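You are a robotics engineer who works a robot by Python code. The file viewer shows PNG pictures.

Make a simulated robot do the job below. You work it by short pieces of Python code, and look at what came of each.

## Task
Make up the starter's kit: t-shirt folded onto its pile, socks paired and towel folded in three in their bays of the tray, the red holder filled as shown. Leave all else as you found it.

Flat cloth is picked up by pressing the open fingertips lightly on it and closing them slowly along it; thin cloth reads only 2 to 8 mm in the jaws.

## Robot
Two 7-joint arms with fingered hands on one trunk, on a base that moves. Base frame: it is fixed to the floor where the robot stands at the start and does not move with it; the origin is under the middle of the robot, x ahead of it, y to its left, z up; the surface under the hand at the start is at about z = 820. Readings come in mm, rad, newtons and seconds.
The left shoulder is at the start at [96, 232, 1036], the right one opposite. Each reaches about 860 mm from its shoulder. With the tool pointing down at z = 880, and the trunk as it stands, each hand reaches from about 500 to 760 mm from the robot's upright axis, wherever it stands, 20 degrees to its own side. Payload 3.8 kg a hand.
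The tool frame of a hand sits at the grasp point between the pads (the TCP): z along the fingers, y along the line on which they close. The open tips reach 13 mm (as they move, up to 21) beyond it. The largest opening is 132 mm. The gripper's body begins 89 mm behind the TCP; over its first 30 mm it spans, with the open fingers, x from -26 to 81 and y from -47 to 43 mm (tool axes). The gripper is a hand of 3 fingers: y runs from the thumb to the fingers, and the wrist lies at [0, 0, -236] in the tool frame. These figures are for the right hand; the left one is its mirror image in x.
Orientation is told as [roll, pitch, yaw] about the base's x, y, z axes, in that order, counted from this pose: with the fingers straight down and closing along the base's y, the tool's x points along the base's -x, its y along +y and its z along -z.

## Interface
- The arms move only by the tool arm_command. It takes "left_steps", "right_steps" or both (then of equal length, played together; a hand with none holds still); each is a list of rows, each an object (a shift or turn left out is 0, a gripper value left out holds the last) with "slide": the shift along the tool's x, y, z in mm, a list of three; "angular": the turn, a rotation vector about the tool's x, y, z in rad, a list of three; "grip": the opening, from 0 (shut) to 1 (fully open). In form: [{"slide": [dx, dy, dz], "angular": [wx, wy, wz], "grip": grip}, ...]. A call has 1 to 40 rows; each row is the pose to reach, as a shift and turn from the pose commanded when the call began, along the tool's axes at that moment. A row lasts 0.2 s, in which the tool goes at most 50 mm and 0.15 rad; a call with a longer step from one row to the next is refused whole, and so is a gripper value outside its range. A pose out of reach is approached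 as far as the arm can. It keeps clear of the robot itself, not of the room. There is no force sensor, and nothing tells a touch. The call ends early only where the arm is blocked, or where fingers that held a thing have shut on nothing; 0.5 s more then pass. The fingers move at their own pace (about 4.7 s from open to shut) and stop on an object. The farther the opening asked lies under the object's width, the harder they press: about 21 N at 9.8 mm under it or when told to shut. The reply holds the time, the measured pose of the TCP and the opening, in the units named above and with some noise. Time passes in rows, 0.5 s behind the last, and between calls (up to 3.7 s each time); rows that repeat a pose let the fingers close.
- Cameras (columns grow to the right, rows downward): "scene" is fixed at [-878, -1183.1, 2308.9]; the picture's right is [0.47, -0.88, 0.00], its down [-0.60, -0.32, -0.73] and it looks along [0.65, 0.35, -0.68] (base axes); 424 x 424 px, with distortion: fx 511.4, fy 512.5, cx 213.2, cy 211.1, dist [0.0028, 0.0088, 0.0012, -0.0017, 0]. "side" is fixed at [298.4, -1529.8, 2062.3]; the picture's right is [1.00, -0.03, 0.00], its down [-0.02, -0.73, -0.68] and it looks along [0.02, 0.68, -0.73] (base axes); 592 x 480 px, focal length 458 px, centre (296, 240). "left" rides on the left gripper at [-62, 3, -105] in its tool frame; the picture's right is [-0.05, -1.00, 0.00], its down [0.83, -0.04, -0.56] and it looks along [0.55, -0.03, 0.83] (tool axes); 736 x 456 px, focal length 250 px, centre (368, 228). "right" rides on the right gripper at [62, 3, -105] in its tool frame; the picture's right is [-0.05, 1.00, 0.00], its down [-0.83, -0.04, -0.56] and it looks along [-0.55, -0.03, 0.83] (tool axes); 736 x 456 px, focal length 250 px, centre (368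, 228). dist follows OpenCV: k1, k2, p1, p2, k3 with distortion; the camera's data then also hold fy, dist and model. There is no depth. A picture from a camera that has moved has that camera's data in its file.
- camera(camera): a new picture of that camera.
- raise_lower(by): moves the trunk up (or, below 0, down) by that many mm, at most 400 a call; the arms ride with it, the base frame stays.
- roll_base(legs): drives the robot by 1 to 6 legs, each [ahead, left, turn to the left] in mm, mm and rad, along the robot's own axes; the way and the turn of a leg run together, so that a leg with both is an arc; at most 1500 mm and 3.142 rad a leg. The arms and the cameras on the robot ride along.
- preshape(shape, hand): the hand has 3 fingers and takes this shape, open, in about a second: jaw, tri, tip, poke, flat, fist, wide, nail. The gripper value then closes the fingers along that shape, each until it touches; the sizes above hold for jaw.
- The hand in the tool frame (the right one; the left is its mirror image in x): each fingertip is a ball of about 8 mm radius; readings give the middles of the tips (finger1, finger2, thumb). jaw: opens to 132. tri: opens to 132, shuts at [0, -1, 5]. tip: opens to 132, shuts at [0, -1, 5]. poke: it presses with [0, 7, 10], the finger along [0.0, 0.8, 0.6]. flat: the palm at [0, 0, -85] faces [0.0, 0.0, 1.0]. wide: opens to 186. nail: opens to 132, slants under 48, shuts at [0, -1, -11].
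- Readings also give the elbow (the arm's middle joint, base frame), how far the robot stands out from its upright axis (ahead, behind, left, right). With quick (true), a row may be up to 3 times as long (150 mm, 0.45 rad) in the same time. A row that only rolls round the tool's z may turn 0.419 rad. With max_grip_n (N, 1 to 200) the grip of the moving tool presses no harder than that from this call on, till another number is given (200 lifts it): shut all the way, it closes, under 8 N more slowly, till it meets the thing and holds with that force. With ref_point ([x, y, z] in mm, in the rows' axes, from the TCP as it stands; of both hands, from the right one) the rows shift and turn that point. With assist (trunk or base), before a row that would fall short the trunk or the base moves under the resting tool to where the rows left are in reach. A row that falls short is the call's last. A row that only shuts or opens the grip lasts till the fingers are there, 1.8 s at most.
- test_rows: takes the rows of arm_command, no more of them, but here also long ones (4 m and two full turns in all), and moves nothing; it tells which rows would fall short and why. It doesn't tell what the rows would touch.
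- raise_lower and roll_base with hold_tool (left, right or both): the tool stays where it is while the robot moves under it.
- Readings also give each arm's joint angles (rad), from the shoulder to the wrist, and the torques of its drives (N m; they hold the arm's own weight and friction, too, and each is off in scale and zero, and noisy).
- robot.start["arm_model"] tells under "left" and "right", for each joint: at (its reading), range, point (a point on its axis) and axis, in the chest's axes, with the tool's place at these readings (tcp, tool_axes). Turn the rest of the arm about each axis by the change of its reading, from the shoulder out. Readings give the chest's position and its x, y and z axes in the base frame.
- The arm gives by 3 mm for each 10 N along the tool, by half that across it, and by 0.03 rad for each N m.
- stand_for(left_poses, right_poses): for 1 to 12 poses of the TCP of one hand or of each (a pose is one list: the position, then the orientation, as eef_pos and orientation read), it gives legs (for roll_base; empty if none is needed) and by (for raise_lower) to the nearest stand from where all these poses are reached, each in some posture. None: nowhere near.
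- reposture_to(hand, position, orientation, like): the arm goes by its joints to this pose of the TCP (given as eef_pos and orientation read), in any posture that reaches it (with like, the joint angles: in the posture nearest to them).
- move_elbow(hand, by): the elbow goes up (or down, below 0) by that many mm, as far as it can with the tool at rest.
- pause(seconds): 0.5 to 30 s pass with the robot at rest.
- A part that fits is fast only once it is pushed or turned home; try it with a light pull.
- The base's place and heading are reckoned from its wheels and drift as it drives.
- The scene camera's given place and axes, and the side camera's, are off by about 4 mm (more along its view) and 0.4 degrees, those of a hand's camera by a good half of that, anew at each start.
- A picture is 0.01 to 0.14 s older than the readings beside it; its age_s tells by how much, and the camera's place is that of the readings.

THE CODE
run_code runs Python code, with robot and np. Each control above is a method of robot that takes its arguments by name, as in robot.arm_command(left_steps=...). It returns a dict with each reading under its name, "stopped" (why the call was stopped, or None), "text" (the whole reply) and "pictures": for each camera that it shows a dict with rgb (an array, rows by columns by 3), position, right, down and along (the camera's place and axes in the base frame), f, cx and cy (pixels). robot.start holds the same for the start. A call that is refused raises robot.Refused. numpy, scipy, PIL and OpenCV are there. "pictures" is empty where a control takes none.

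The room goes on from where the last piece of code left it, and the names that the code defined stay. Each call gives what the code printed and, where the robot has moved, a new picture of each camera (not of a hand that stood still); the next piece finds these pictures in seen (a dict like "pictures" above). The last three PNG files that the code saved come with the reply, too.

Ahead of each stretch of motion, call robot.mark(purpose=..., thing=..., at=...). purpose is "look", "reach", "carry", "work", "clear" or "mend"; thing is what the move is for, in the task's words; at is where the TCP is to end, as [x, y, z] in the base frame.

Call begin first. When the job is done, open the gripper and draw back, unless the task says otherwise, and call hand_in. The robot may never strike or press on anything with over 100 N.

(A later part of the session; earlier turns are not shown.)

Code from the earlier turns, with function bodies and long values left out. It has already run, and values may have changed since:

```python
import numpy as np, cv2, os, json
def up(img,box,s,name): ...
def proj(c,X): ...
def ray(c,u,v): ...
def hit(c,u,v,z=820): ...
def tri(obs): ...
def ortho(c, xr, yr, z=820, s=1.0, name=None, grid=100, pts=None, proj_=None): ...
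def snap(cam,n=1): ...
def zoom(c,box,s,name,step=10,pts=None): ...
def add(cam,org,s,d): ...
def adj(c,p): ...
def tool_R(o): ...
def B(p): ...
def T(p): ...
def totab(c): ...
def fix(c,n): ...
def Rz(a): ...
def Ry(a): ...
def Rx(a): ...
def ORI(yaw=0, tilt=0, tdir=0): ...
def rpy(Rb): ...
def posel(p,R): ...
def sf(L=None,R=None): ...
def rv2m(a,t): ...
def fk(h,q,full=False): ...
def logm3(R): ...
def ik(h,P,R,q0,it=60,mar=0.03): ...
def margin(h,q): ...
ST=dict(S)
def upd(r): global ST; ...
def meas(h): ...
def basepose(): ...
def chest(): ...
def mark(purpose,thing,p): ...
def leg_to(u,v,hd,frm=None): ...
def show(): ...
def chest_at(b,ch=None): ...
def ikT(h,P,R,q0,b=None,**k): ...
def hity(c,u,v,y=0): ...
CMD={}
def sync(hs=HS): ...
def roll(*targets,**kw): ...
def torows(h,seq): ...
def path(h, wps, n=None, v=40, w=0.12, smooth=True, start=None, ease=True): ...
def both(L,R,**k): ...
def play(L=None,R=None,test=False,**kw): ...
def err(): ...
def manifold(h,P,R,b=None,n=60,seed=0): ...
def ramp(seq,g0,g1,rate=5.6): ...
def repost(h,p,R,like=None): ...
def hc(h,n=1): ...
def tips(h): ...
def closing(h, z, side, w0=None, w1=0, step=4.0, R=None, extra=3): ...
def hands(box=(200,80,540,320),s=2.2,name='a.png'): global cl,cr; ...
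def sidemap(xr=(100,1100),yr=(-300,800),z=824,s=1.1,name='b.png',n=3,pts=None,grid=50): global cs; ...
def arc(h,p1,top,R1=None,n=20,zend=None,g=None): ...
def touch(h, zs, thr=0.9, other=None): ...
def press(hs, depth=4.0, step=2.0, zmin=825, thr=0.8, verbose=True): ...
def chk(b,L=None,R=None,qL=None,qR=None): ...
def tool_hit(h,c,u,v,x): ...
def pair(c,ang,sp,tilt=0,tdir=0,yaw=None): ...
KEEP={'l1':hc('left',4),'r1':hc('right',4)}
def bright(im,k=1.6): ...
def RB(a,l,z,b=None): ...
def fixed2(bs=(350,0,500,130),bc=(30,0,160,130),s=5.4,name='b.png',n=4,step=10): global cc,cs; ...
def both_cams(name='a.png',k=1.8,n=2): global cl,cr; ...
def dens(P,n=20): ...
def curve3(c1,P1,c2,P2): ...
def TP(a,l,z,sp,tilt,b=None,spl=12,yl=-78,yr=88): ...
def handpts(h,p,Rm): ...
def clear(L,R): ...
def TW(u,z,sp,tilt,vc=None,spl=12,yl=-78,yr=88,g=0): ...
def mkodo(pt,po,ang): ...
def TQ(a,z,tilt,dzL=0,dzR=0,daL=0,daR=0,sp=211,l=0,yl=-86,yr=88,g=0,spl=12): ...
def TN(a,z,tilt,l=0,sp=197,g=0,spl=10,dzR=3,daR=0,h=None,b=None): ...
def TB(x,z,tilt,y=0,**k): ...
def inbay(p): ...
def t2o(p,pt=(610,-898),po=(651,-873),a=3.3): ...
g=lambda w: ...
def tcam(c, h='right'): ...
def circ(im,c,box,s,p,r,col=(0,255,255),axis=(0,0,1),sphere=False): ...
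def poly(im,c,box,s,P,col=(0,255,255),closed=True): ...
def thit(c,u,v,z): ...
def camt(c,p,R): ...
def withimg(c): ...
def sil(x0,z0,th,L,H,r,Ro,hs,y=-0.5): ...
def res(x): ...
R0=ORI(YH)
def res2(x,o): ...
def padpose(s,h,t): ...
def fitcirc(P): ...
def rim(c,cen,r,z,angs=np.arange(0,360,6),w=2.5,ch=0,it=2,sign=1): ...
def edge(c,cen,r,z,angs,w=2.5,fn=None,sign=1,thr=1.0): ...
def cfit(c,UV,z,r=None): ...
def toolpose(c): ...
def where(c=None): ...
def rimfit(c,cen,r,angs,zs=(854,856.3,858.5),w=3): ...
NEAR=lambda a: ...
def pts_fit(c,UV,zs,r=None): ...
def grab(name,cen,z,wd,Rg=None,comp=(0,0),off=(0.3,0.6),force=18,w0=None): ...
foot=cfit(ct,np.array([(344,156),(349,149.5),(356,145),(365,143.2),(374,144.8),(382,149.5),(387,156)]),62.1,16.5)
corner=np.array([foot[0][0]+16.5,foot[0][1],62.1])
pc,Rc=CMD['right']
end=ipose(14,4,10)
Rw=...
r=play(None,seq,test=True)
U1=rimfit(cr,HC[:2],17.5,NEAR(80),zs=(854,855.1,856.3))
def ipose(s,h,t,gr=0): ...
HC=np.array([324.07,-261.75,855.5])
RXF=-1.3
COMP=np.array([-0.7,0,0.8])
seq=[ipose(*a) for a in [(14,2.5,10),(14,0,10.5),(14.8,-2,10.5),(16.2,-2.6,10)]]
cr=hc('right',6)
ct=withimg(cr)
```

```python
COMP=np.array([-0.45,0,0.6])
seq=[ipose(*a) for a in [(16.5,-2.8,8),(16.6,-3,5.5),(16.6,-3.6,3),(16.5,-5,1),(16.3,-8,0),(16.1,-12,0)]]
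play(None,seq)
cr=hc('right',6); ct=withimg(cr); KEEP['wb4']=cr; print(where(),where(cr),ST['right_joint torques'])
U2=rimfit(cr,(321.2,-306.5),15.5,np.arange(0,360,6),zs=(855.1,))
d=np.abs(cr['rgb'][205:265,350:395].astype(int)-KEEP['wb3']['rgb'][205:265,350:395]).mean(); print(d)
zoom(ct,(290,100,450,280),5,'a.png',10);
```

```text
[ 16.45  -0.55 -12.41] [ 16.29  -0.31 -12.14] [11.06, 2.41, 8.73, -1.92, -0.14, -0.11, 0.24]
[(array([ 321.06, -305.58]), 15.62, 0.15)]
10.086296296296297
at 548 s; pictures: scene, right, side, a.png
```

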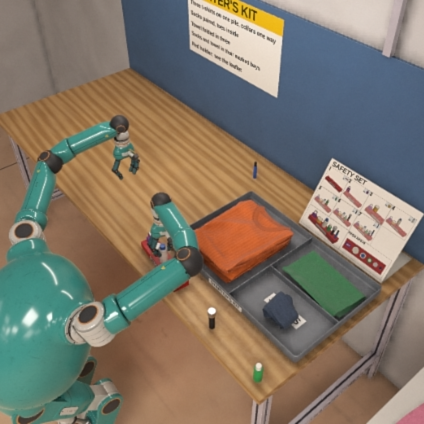

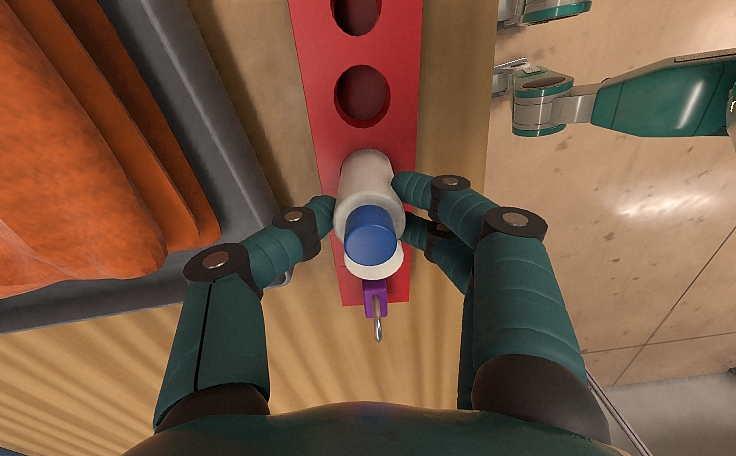

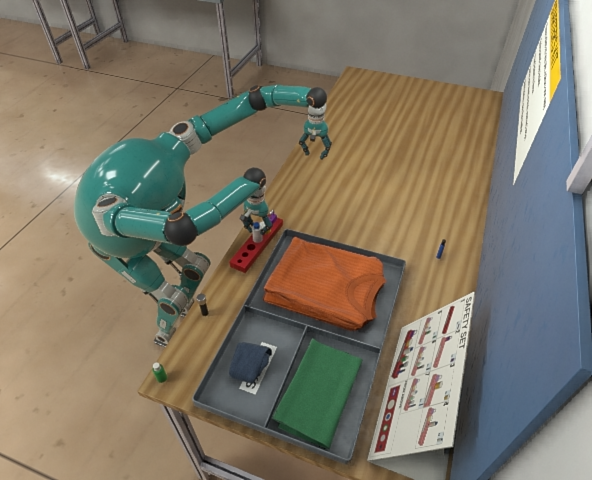

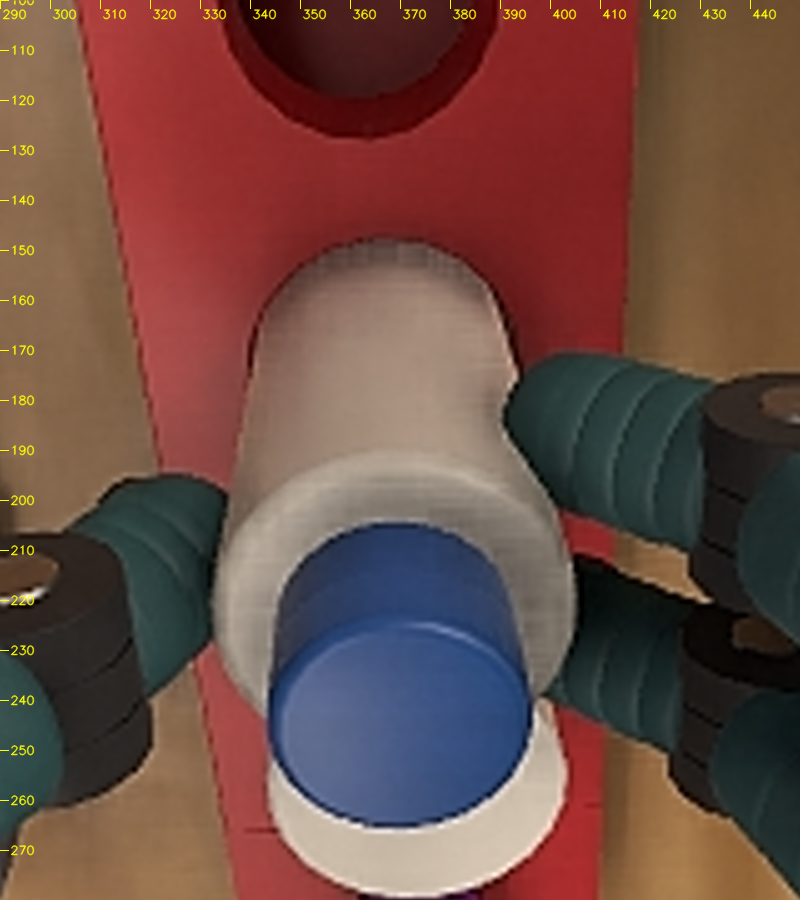

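```python
COMP=np.array([-0.4,0,0.4])
seq=[ipose(16,-16,0),ipose(16,-20,0),ipose(16,-23,0),ipose(16,-24.6,0)]
play(None,seq)
cr=hc('right',4); ct=withimg(cr); KEEP['wb5']=cr; print(where(),where(cr),ST['right_joint torques'])
c=KEEP['jar0']; zoom(c,(410,0,530,100),9,'a.png',10);
```

```text
[ 15.87  -0.15 -23.31] [ 15.67  -0.32 -23.4 ] [9.69, 2.26, 7.13, -1.16, -0.33, -0.15, 0.23]
at 549 s; pictures: scene, right, side, a.png
```

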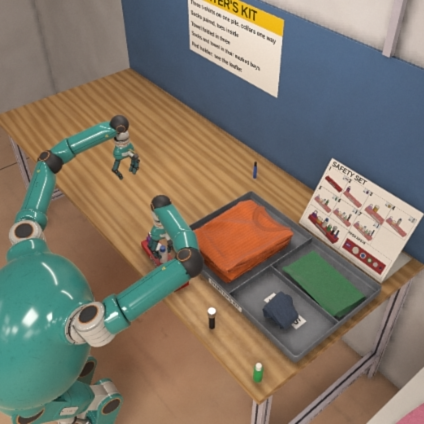

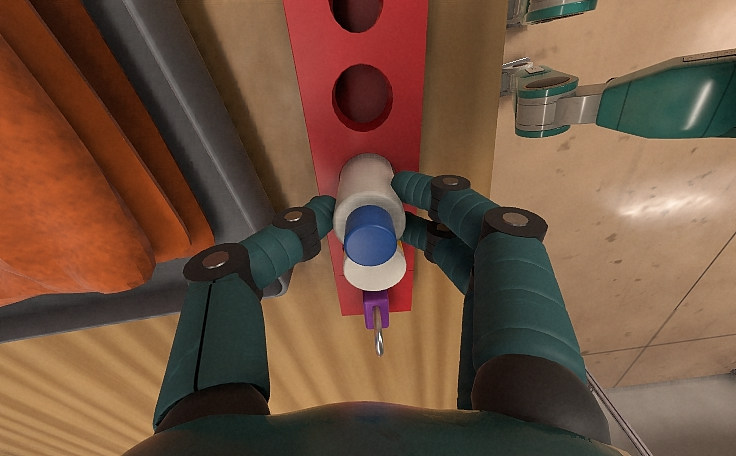

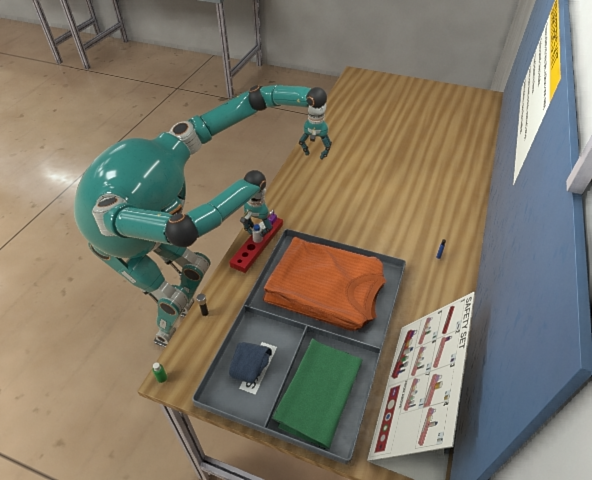

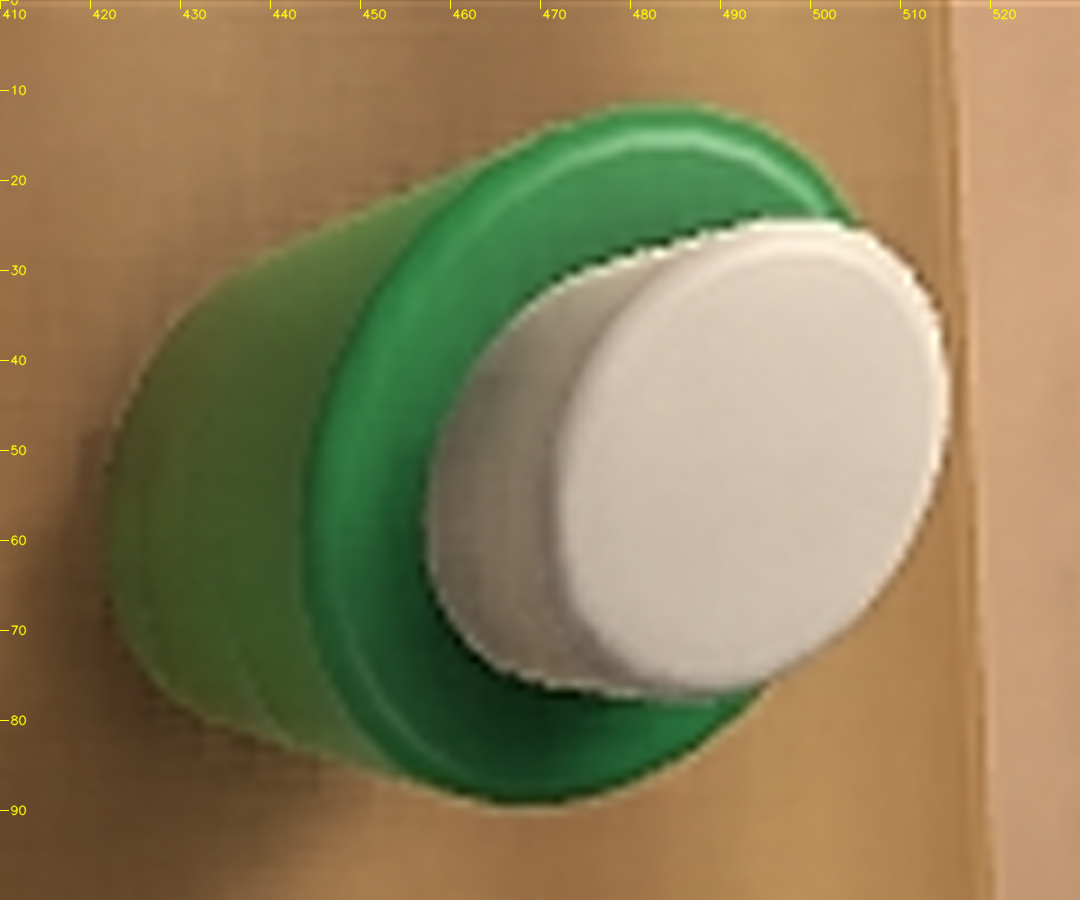

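```python
c=KEEP['jar0']
pts_fit(c,[(439,29),(430,35.5),(424,45),(421.3,58),(423.5,71),(430,79)],(823,826))
pts_fit(c,[(484,11.3),(468,15),(452,30),(443.5,55),(448,79),(469,89.7),(490,80),(500,18)],(878,882,886))
pts_fit(c,[(497,24),(511,29),(515.6,43),(510,64),(490,77),(475,73),(471,55),(480,33)],(898,902,906))
GB=np.array([312.5,-838.5])
pc,Rc=CMD['right']
mark('clear','white bottle',pc+np.array([0,0,45]))
seq=[(pc+np.array([0,0,0.8]),Rc,g(34)),(pc+np.array([0,0,1.5]),Rc,g(39.5))]
s2=path('right',[(pc+np.array([0,-2,35]),R0,g(44)),((320,-340,955),R0,g(46)),((313,-700,956),R0,g(46)),((GB[0]-1.5,GB[1],932),R0,g(46))],start=seq[-1],v=43)
r=play(None,seq+s2,test=True)
if 'every row' in r['text']:
    mark('reach','green bottle',np.r_[GB,877])
    play(None,seq+s2); show()
    cr=hc('right',6); ct=withimg(cr); KEEP['gb0']=cr; print(toolpose(cr)[0])
    zoom(ct,(290,80,450,250),7,'a.png',10);
```

```text
z 823 (array([ 312.74, -838.87]), 14.99, 0.08)
  z 826 (array([ 313.48, -839.05]), 14.77, 0.08)
  z 878 (array([ 312.22, -838.96]), 15.07, 0.14)
  z 882 (array([ 313.6, -839.3]), 14.65, 0.14)
  z 886 (array([ 314.98, -839.63]), 14.23, 0.14)
  z 898 (array([ 312.17, -838.77]), 8.94, 0.17)
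  z 902 (array([ 313.77, -839.16]), 8.65, 0.16)
  z 906 (array([ 315.37, -839.56]), 8.36, 0.16)
TEST 20 rows: every row is in reach
right fingertips at the last pose, as now bent (base frame): [[-57.0, -896.0, 927.0], [-46.0, -875.0, 927.0], [-14.0, -904.0, 928.0]]
t 554.1 base [-165.4 -294.4    4.4] stopped None
  left [ 385.7  110.  1000.4] z [ 0. -0. -1.] y [0.99 0.17 0.  ] w 41.4 q [ 2.22  1.35 -1.25  1.25 -1.39  1.9  -2.6 ]
  right [ 314.  -838.9  931.8] z [-0.01 -0.   -1.  ] y [-1.    0.07  0.  ] w 45.4 q [ 2.09  1.97 -1.46  1.45 -1.32  1.7   0.11]
[ 313.96432419 -839.01871349  931.73098299]
at 554 s; pictures: scene, right, side, a.png
```

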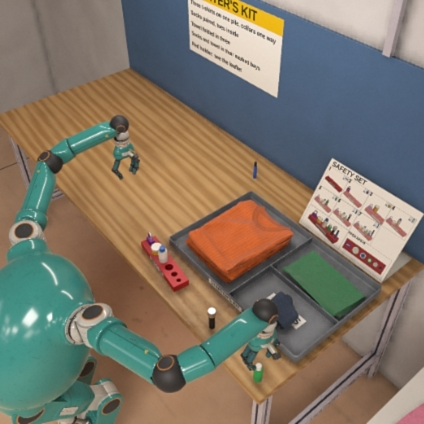

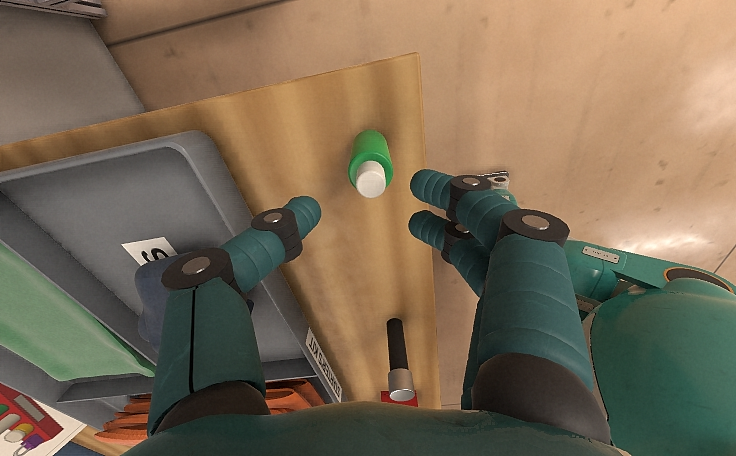

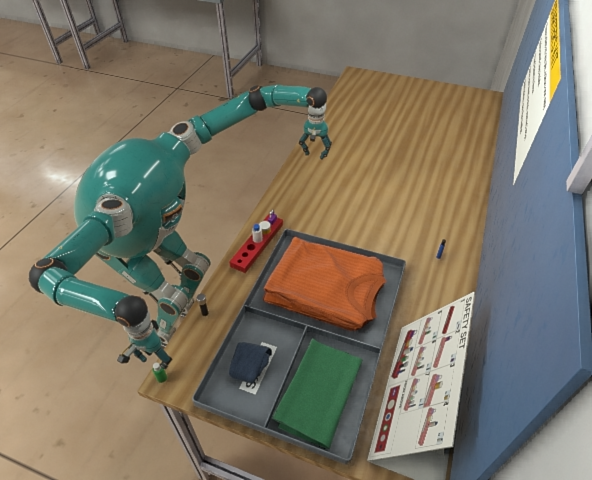

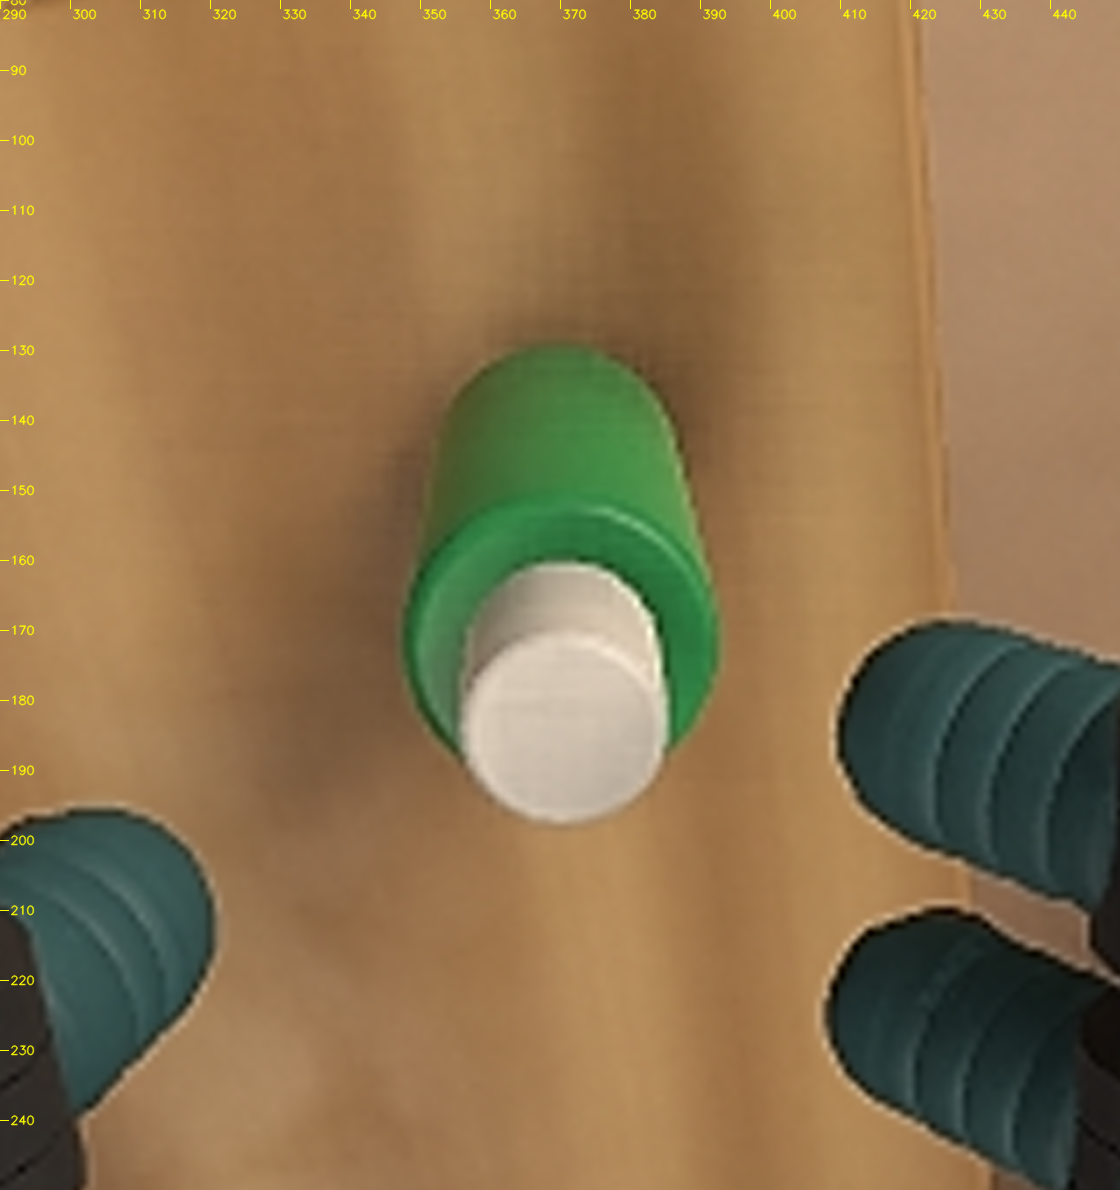

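```python
cr=hc('right',6); KEEP['gb0']=cr
F=np.array([(353.5,140),(357,134.5),(363,130.3),(370,129),(377,130.8),(382.5,135),(385.7,140)])
pts_fit(cr,F,(823,826)); pts_fit(cr,[(347.3,171),(350,181),(355,187.5),(393,170),(391,180),(386.5,186),(370,150.5),(356,155),(385,155)],(879,882,885))
pts_fit(cr,[(355.5,183),(359,193),(370.5,197.9),(381,194),(385.6,183),(382,174),(370.5,170),(359,174)],(899,902,905))
cen=cfit(cr,F,826,14.5)[0]; print(cen)
grab('green bottle',cen+np.array([-0.3,0]),877,29,comp=(-2.5,0.3),off=(0.3,1.0))
cr=hc('right',6); ct=withimg(cr); KEEP['gb1']=cr; print(toolpose(cr)[0])
zoom(ct,(290,110,450,280),7,'a.png',10);
```

```text
z 823 (array([ 311.55, -839.43]), 14.6, 0.04)
  z 826 (array([ 311.48, -840.28]), 14.4, 0.04)
  z 879 (array([ 311.69, -838.79]), 14.81, 0.16)
  z 882 (array([ 311.59, -839.95]), 14.53, 0.16)
  z 885 (array([ 311.49, -841.11]), 14.25, 0.16)
  z 899 (array([ 311.69, -839.4 ]), 8.97, 0.14)
  z 902 (array([ 311.57, -840.72]), 8.77, 0.13)
  z 905 (array([ 311.46, -842.04]), 8.58, 0.13)
[ 311.5  -840.15]
t 557.2 base [-165.4 -294.4    4.4] stopped None
  left [ 385.6  109.9 1000.4] z [ 0.  0. -1.] y [0.99 0.17 0.  ] w 41.4 q [ 2.22  1.35 -1.25  1.25 -1.39  1.9  -2.6 ]
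  right [ 313.2 -840.2  876.5] z [-0.01 -0.   -1.  ] y [-1.    0.07  0.  ] w 24.1 q [ 1.99  1.98 -1.53  1.52 -1.3   1.52  0.12]
[[11.7, 18.1, 5.3], [-12.6, 19.4, 4.4], [-0.2, -17.7, 2.7]] [ 309.71849099 -839.62048726  877.        ]
[ 312.98392671 -840.27829706  876.49091192]
at 557 s; pictures: scene, right, side, a.png
```

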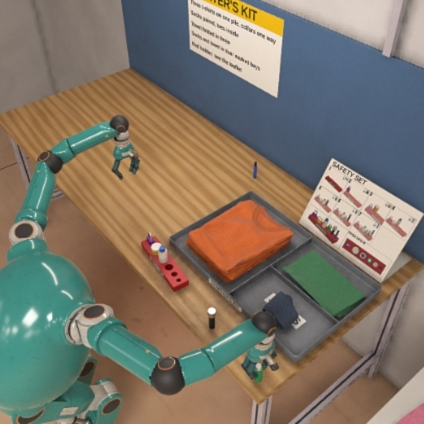

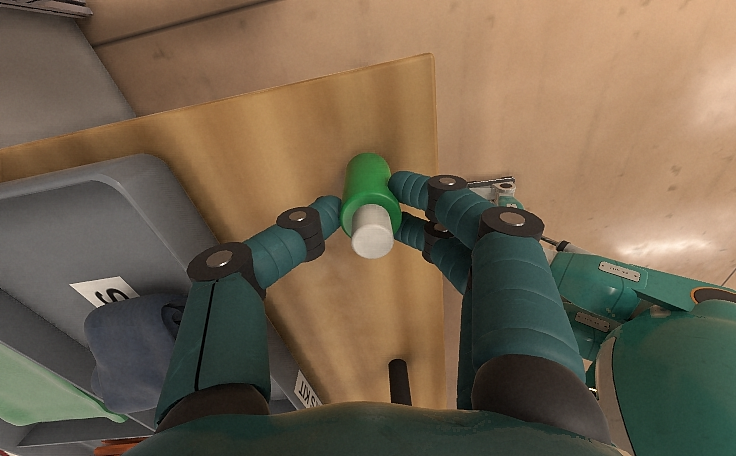

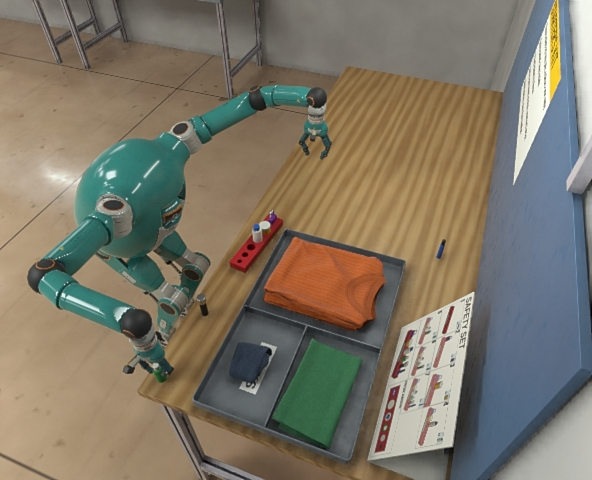

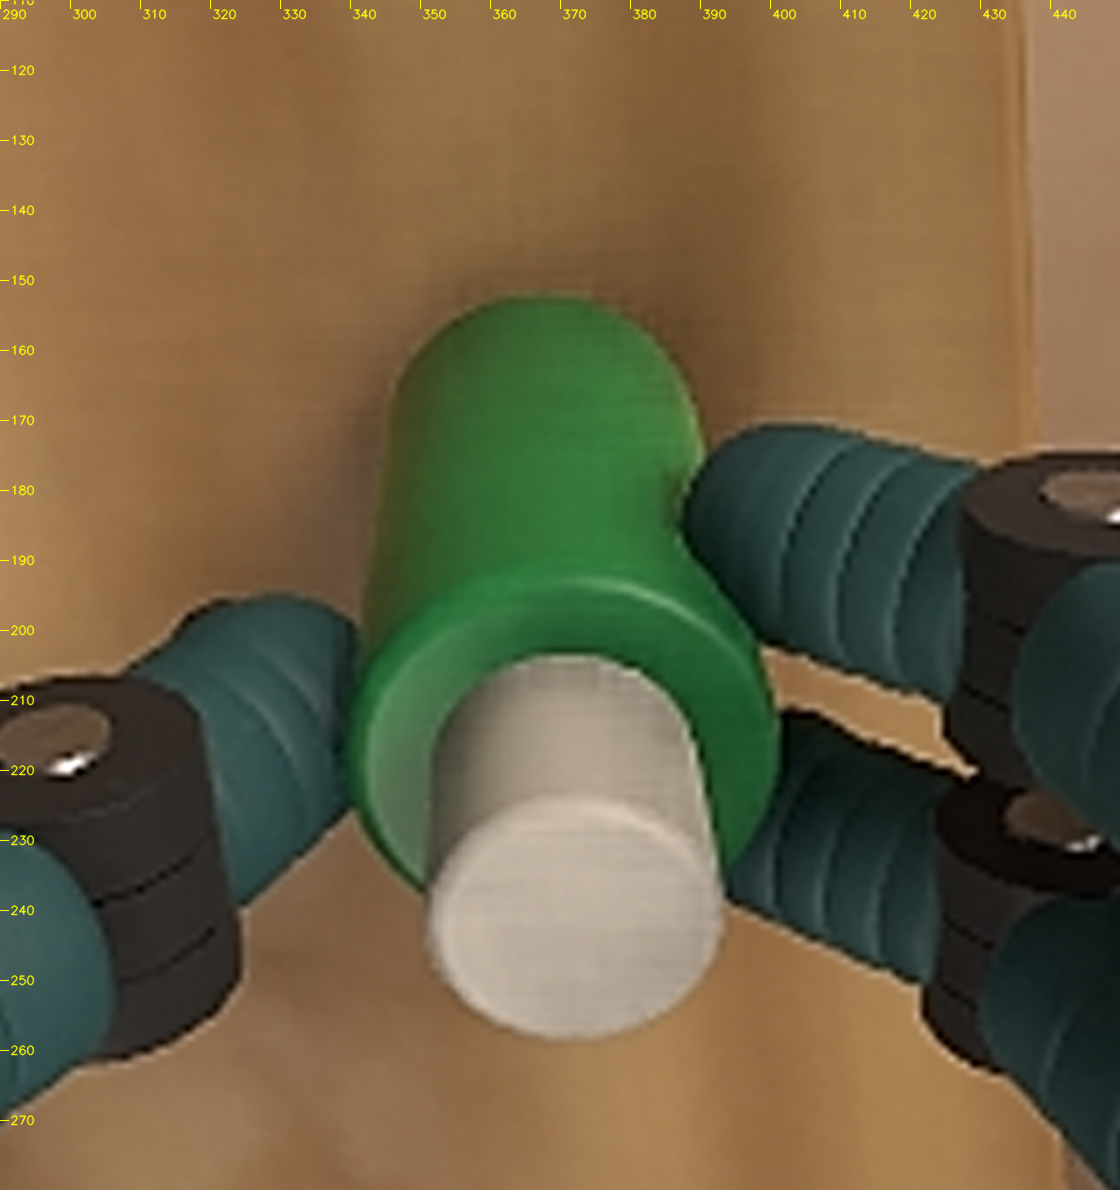

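```python
F=np.array([(346,168),(350,160.5),(357,154.8),(368,152),(377,154),(384,159),(389,169)])
pts_fit(ct,F,(50.5,)); cap=cfit(ct,np.array([(351,241),(356,252.5),(372,258.6),(387,252.5),(393.6,239),(372,223)]),-25); print(cap)
foot=cfit(ct,F,50.5,14.45); print(foot)
corner=np.array([foot[0][0]+14.45,foot[0][1],50.5]); HC=np.array([321.1,-307.6,855.4])
RXF=-np.clip(np.degrees((cap[0][1]-foot[0][1])/75.5)-0.5,0,2); print(RXF); COMP=np.array([-0.6,0,0.8])
pc,Rc=CMD['right']
end=ipose(12,3.5,11)
Rw=[((pc[0]+2,pc[1]+4,920),R0,0),((318,-740,985),R0,0),((320,-520,988),R0@Ry(-4),0),(end[0]+np.array([0,-30,36]),end[1],0),(end[0]+np.array([0,-2,10]),end[1],0)]
seq=path('right',Rw,v=42)+[ipose(12,7.5,11),end]
print([ (int(a[0][1]),int(a[0][2])) for a in seq])
r=play(None,seq,test=True)
if 'every row' in r['text']:
    mark('carry','green bottle',ipose(14.5,-23,0)[0])
    play(None,seq); show()
    cr=hc('right',6); ct=withimg(cr); KEEP['gb2']=cr; print(where(),where(cr))
    zoom(ct,(290,100,450,280),7,'a.png',10)
    U1=rimfit(cr,HC[:2],15.5,NEAR(80),zs=(854,855.4)); U2=rimfit(cr,(318.3,-345.5),11.6,np.arange(0,360,6),zs=(854,855.4),w=4)
    print(cfit(cr,U1,855.4,15.55))
```

```text
z 50.5 (array([-0.09,  0.21]), 14.29, 0.08)
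(array([1.58, 2.29]), 8.56, 0.19)
(array([-0.29,  0.21]), 14.45, 0.09)
-1.0784797534729964
[(-838, 896), (-833, 926), (-808, 955), (-769, 978), (-732, 985), (-696, 986), (-657, 986), (-618, 987), (-578, 987), (-539, 987), (-501, 987), (-462, 983), (-423, 975), (-385, 963), (-351, 950), (-327, 932), (-317, 921), (-315, 915), (-315, 911)]
TEST 19 rows: every row is in reach
right fingertips at the last pose, as now bent (base frame): [[154.0, -416.0, 905.0], [164.0, -395.0, 910.0], [192.0, -422.0, 908.0]]
t 561.4 base [-165.4 -294.4    4.4] stopped None
  left [ 385.6  109.9 1000.4] z [ 0. -0. -1.] y [0.99 0.17 0.  ] w 41.4 q [ 2.22  1.35 -1.25  1.25 -1.39  1.9  -2.6 ]
  right [ 322.4 -315.   911.2] z [-0.01  0.19 -0.98] y [-1.    0.06  0.02] w 23.8 q [ 2.22  1.07 -1.33  1.85 -1.25  1.43  1.42]
[11.69 -0.59  3.55] [11.61 -0.62  3.39]
[(array([ 320.77, -306.61]), 15.74, 0.11), (array([ 320.72, -307.44]), 15.59, 0.11)]
[(array([ 318.32, -345.67]), 11.73, 0.13), (array([ 318.29, -346.13]), 11.62, 0.13)]
(array([ 320.71, -307.5 ]), 15.55, 0.11)
at 561 s; pictures: scene, right, side, a.png
```

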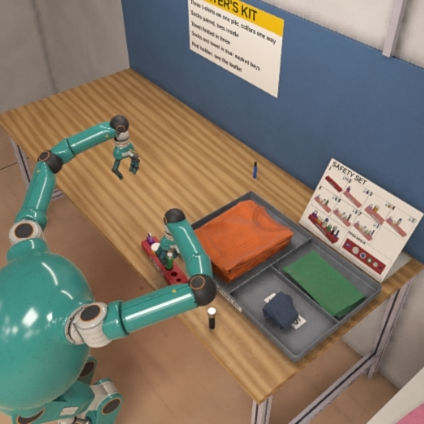

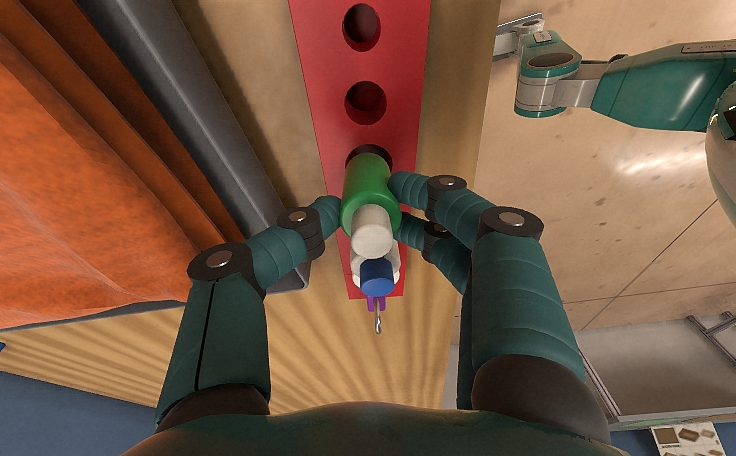

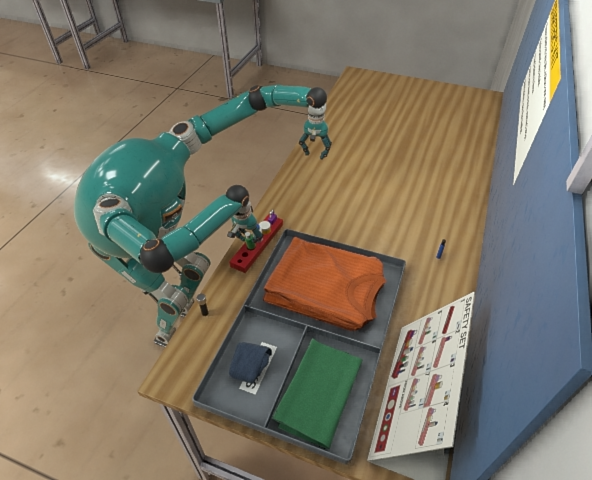

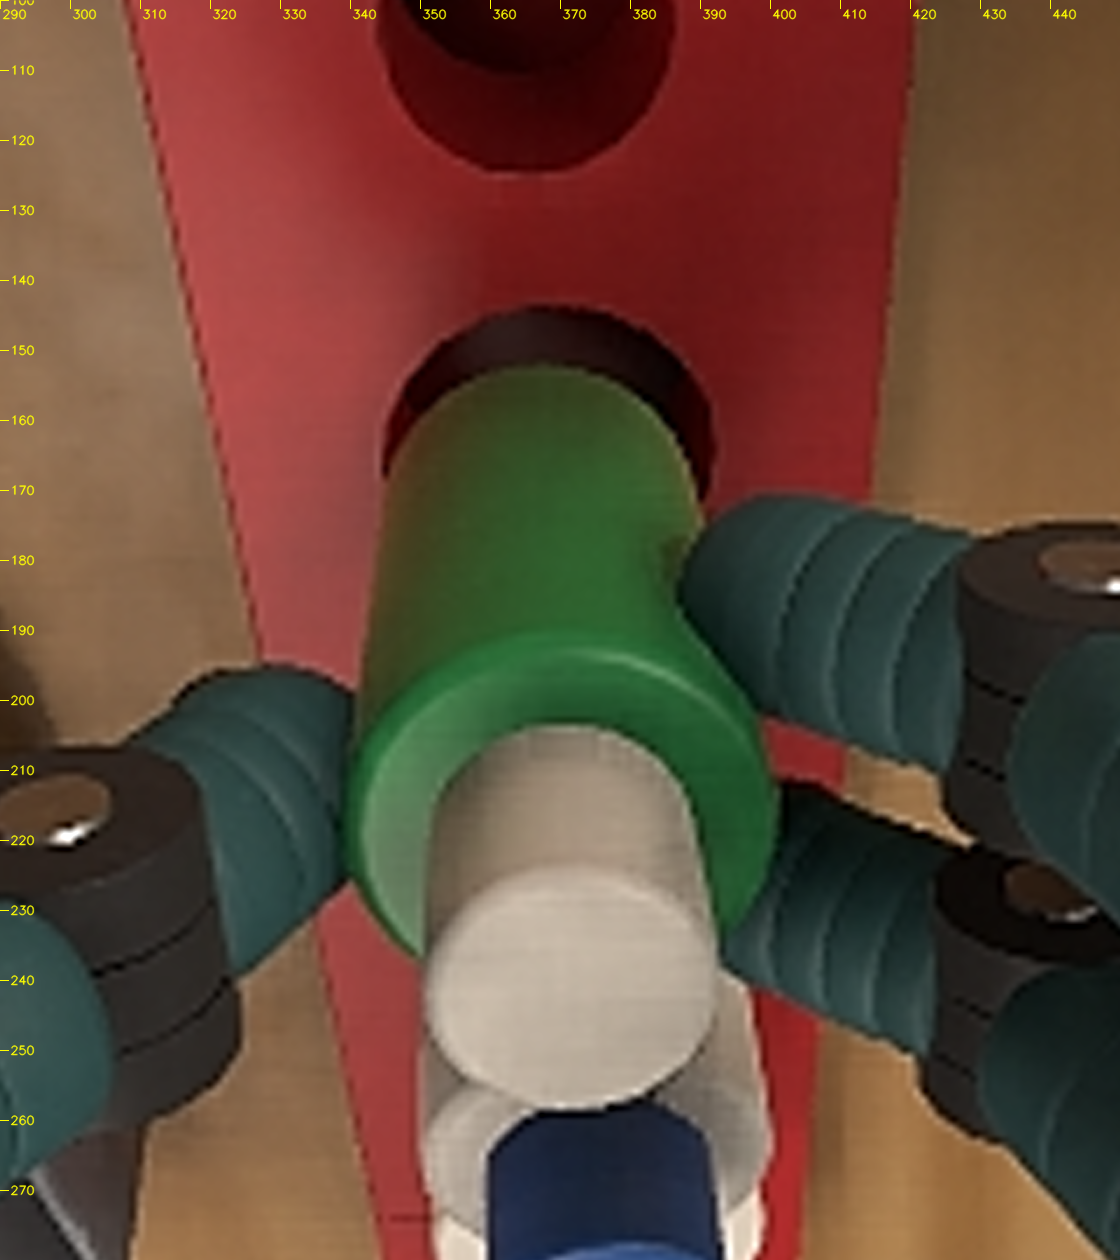

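```python
HC=np.array([320.7,-307.5,855.4]); COMP=np.array([-0.85,0,0.5])
seq=[ipose(*a) for a in [(12,1.5,11),(12.2,-0.8,11.5),(13,-2.2,11.5),(14.3,-2.6,10.5),(14.7,-2.7,8),(14.8,-3,5.5),(14.8,-3.5,3),(14.7,-4.8,1),(14.5,-7.5,0)]]
play(None,seq)
cr=hc('right',6); ct=withimg(cr); KEEP['gb3']=cr; print(where(),where(cr),ST['right_joint torques'])
U2=rimfit(cr,(318.3,-346.1),11.6,np.arange(0,360,6),zs=(855.4,))
zoom(ct,(290,100,450,280),6,'a.png',10);
```

```text
[14.96  0.65 -7.61] [14.86  0.57 -7.54] [11.02, 2.5, 8.75, -1.15, -0.16, -0.07, 0.32]
[(array([ 318.05, -345.87]), 11.69, 0.15)]
at 564 s; pictures: scene, right, side, a.png
```

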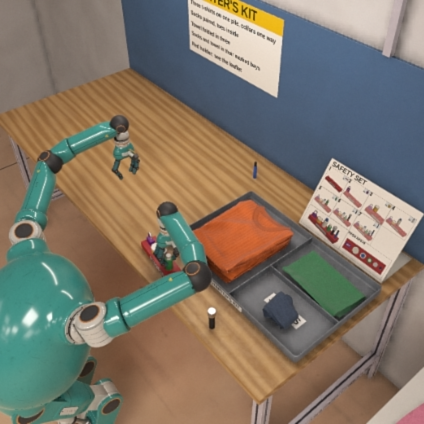

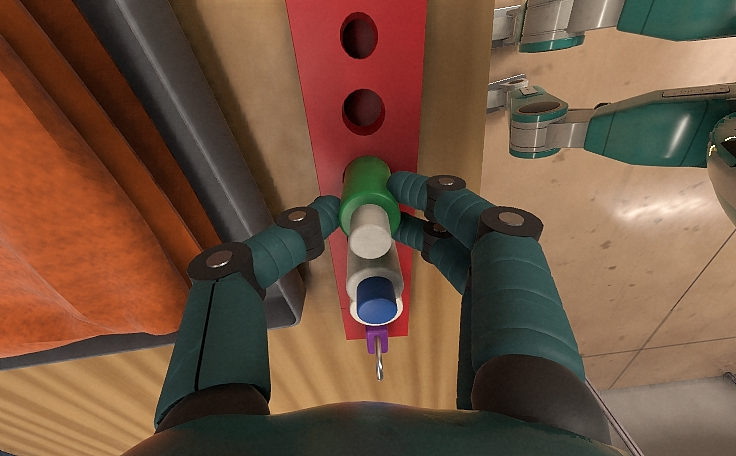

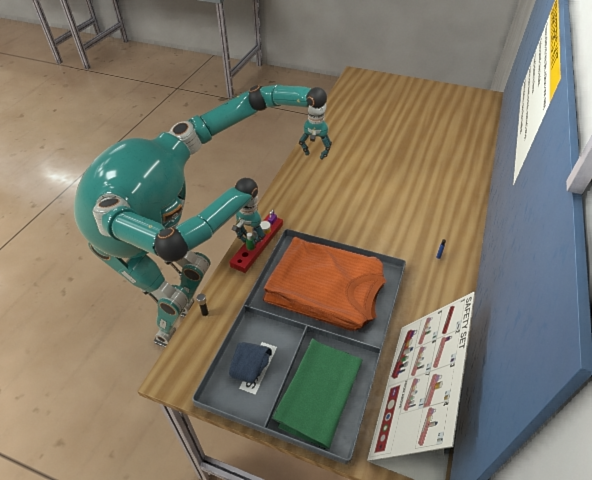

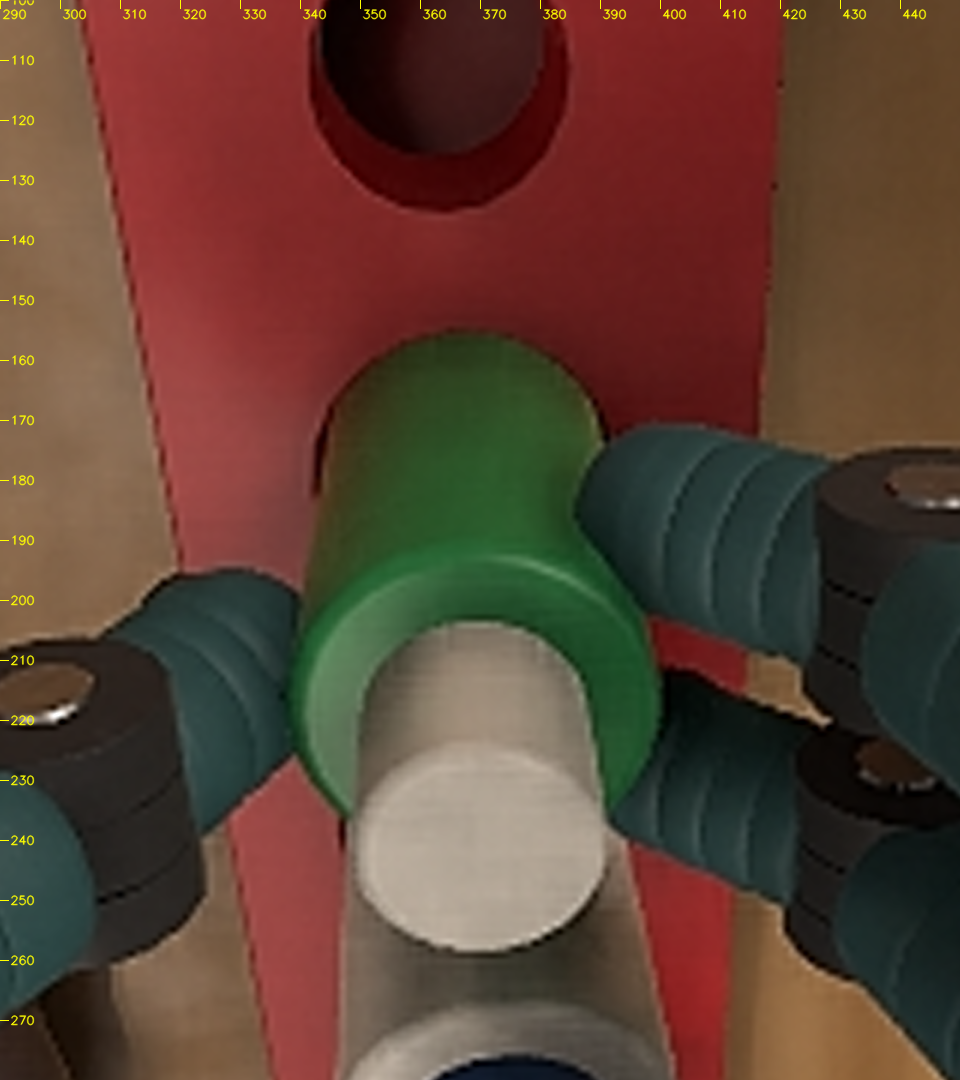

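```python
corner=np.array([corner[0],1.0,50.5]); RXF=-0.3; COMP=np.array([-0.3,0,0.4])
print(CMD['right'][0],ipose(14.2,-7.5,0)[0])
seq=[ipose(*a) for a in [(14.3,-10,0),(14.1,-14,0),(14,-18,0),(14,-21.5,0),(14,-23.5,0),(14,-24.6,0)]]
play(None,seq)
cr=hc('right',6); ct=withimg(cr); KEEP['gb4']=cr; print(where(),where(cr),ST['right_joint torques'])
print(rimfit(cr,(318.3,-346.1),11.6,np.arange(0,360,6),zs=(855.4,)).shape, rimfit(cr,(315.8,-379),8.8,np.arange(0,360,6),zs=(855.4,)).shape)
zoom(ct,(290,100,450,280),6,'a.png',10);
```

```text
[ 320.98392526 -307.92012202  898.88710143] [ 321.65853219 -307.62810282  898.79407179]
[ 13.81  -0.41 -22.49] [ 13.57  -0.22 -22.55] [8.9, 1.65, 6.71, -1.04, -0.3, -0.19, 0.26]
[(array([ 318.29, -345.41]), 11.71, 0.1)]
[(array([ 316.18, -378.43]), 8.82, 0.18)]
(60, 2) (45, 2)
at 565 s; pictures: scene, right, side, a.png
```

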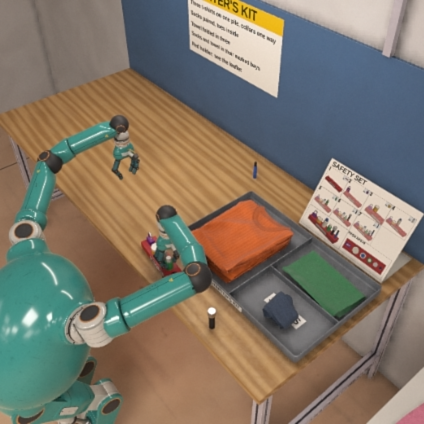

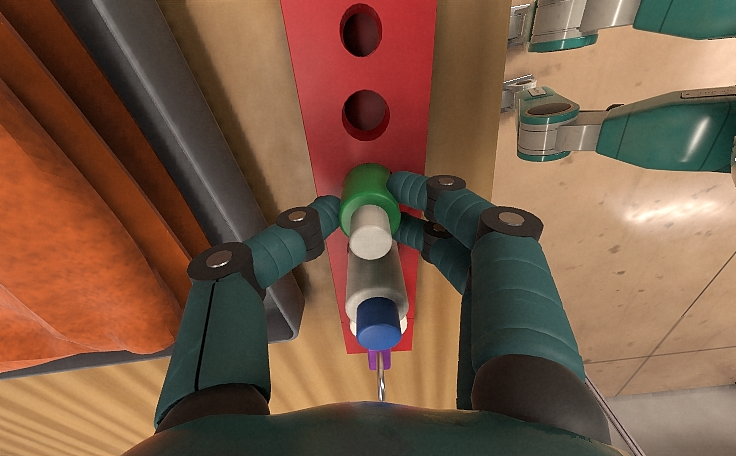

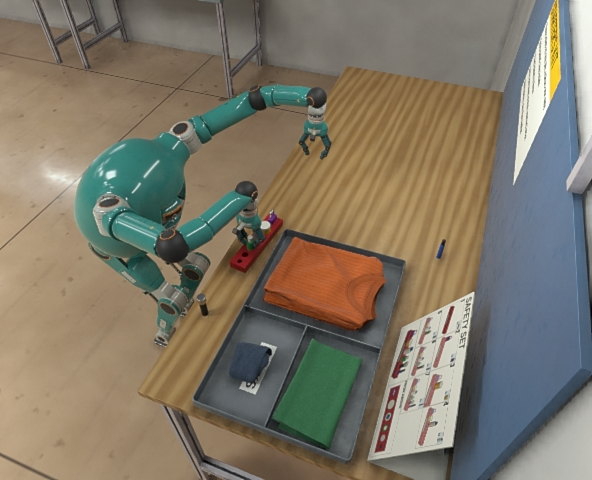

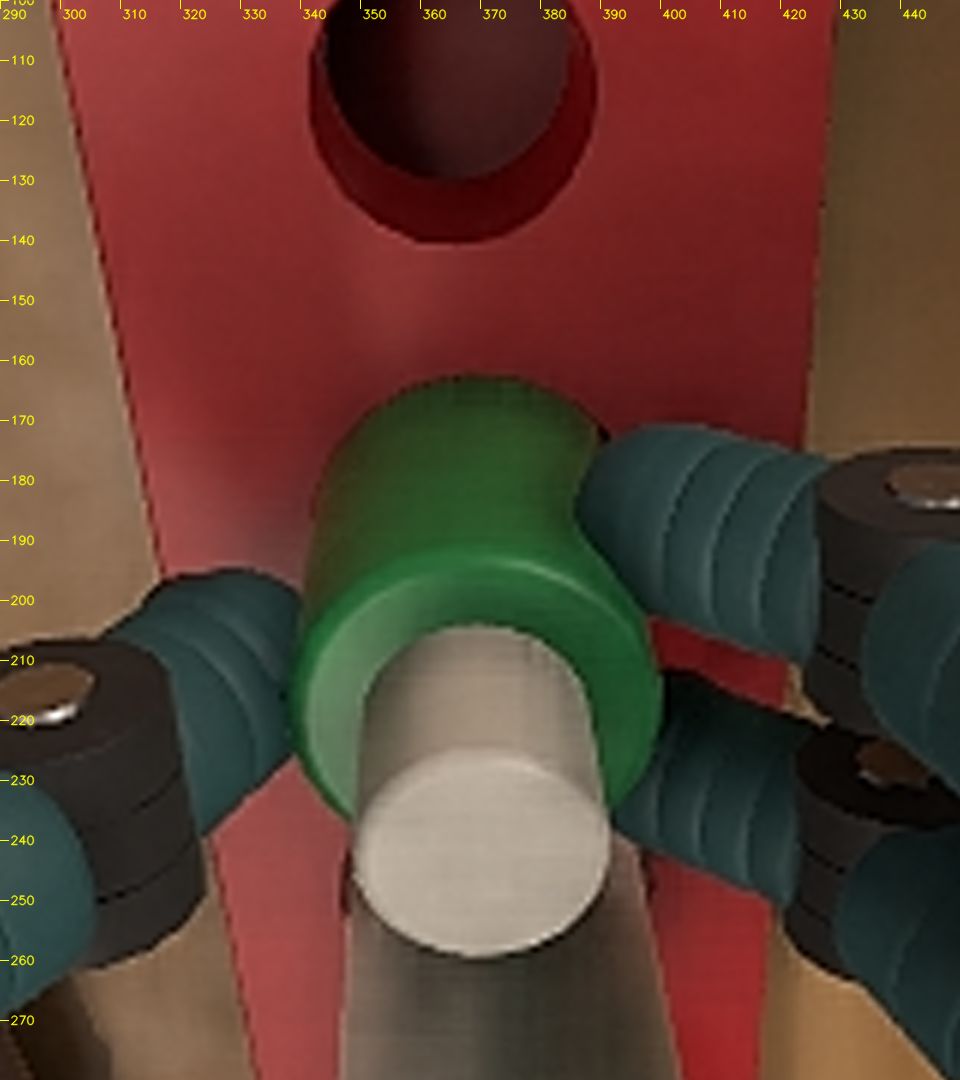

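```python
TO=np.array([308.5,-598.7])
pc,Rc=CMD['right']
mark('clear','green bottle',pc+np.array([0,0,45]))
seq=[(pc+np.array([0,0,0.8]),Rc,g(31)),(pc+np.array([0,0,1.5]),Rc,g(36.5))]
s2=path('right',[(pc+np.array([0,-2,35]),R0,g(41)),((316,-390,946),R0,g(44)),((310,-540,952),R0,g(44)),((TO[0]-1.7,TO[1],946),R0,g(44))],start=seq[-1],v=42)
r=play(None,seq+s2,test=True)
if 'every row' in r['text']:
    mark('reach','torch',np.r_[TO,881])
    play(None,seq+s2); show()
    cr=hc('right',6); ct=withimg(cr); KEEP['to0']=cr; print(toolpose(cr)[0])
    zoom(ct,(290,80,450,250),7,'a.png',10);
    zoom(KEEP['gb0'],(360,300,440,410),8,'b.png',10);
```

```text
TEST 12 rows: every row is in reach
right fingertips at the last pose, as now bent (base frame): [[32.0, -674.0, 941.0], [43.0, -652.0, 942.0], [71.0, -680.0, 943.0]]
t 568.6 base [-165.4 -294.3    4.4] stopped None
  left [ 385.6  110.1 1000.3] z [ 0. -0. -1.] y [0.99 0.17 0.  ] w 41.4 q [ 2.22  1.35 -1.25  1.25 -1.39  1.91 -2.6 ]
  right [ 308.8 -599.4  945.4] z [-0.01  0.   -1.  ] y [-1.    0.07  0.01] w 44.3 q [ 2.2   1.73 -1.34  1.95 -1.22  1.71  0.89]
[ 308.87040774 -599.36870596  945.28797847]
at 569 s; pictures: scene, right, side, a.png, b.png
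```

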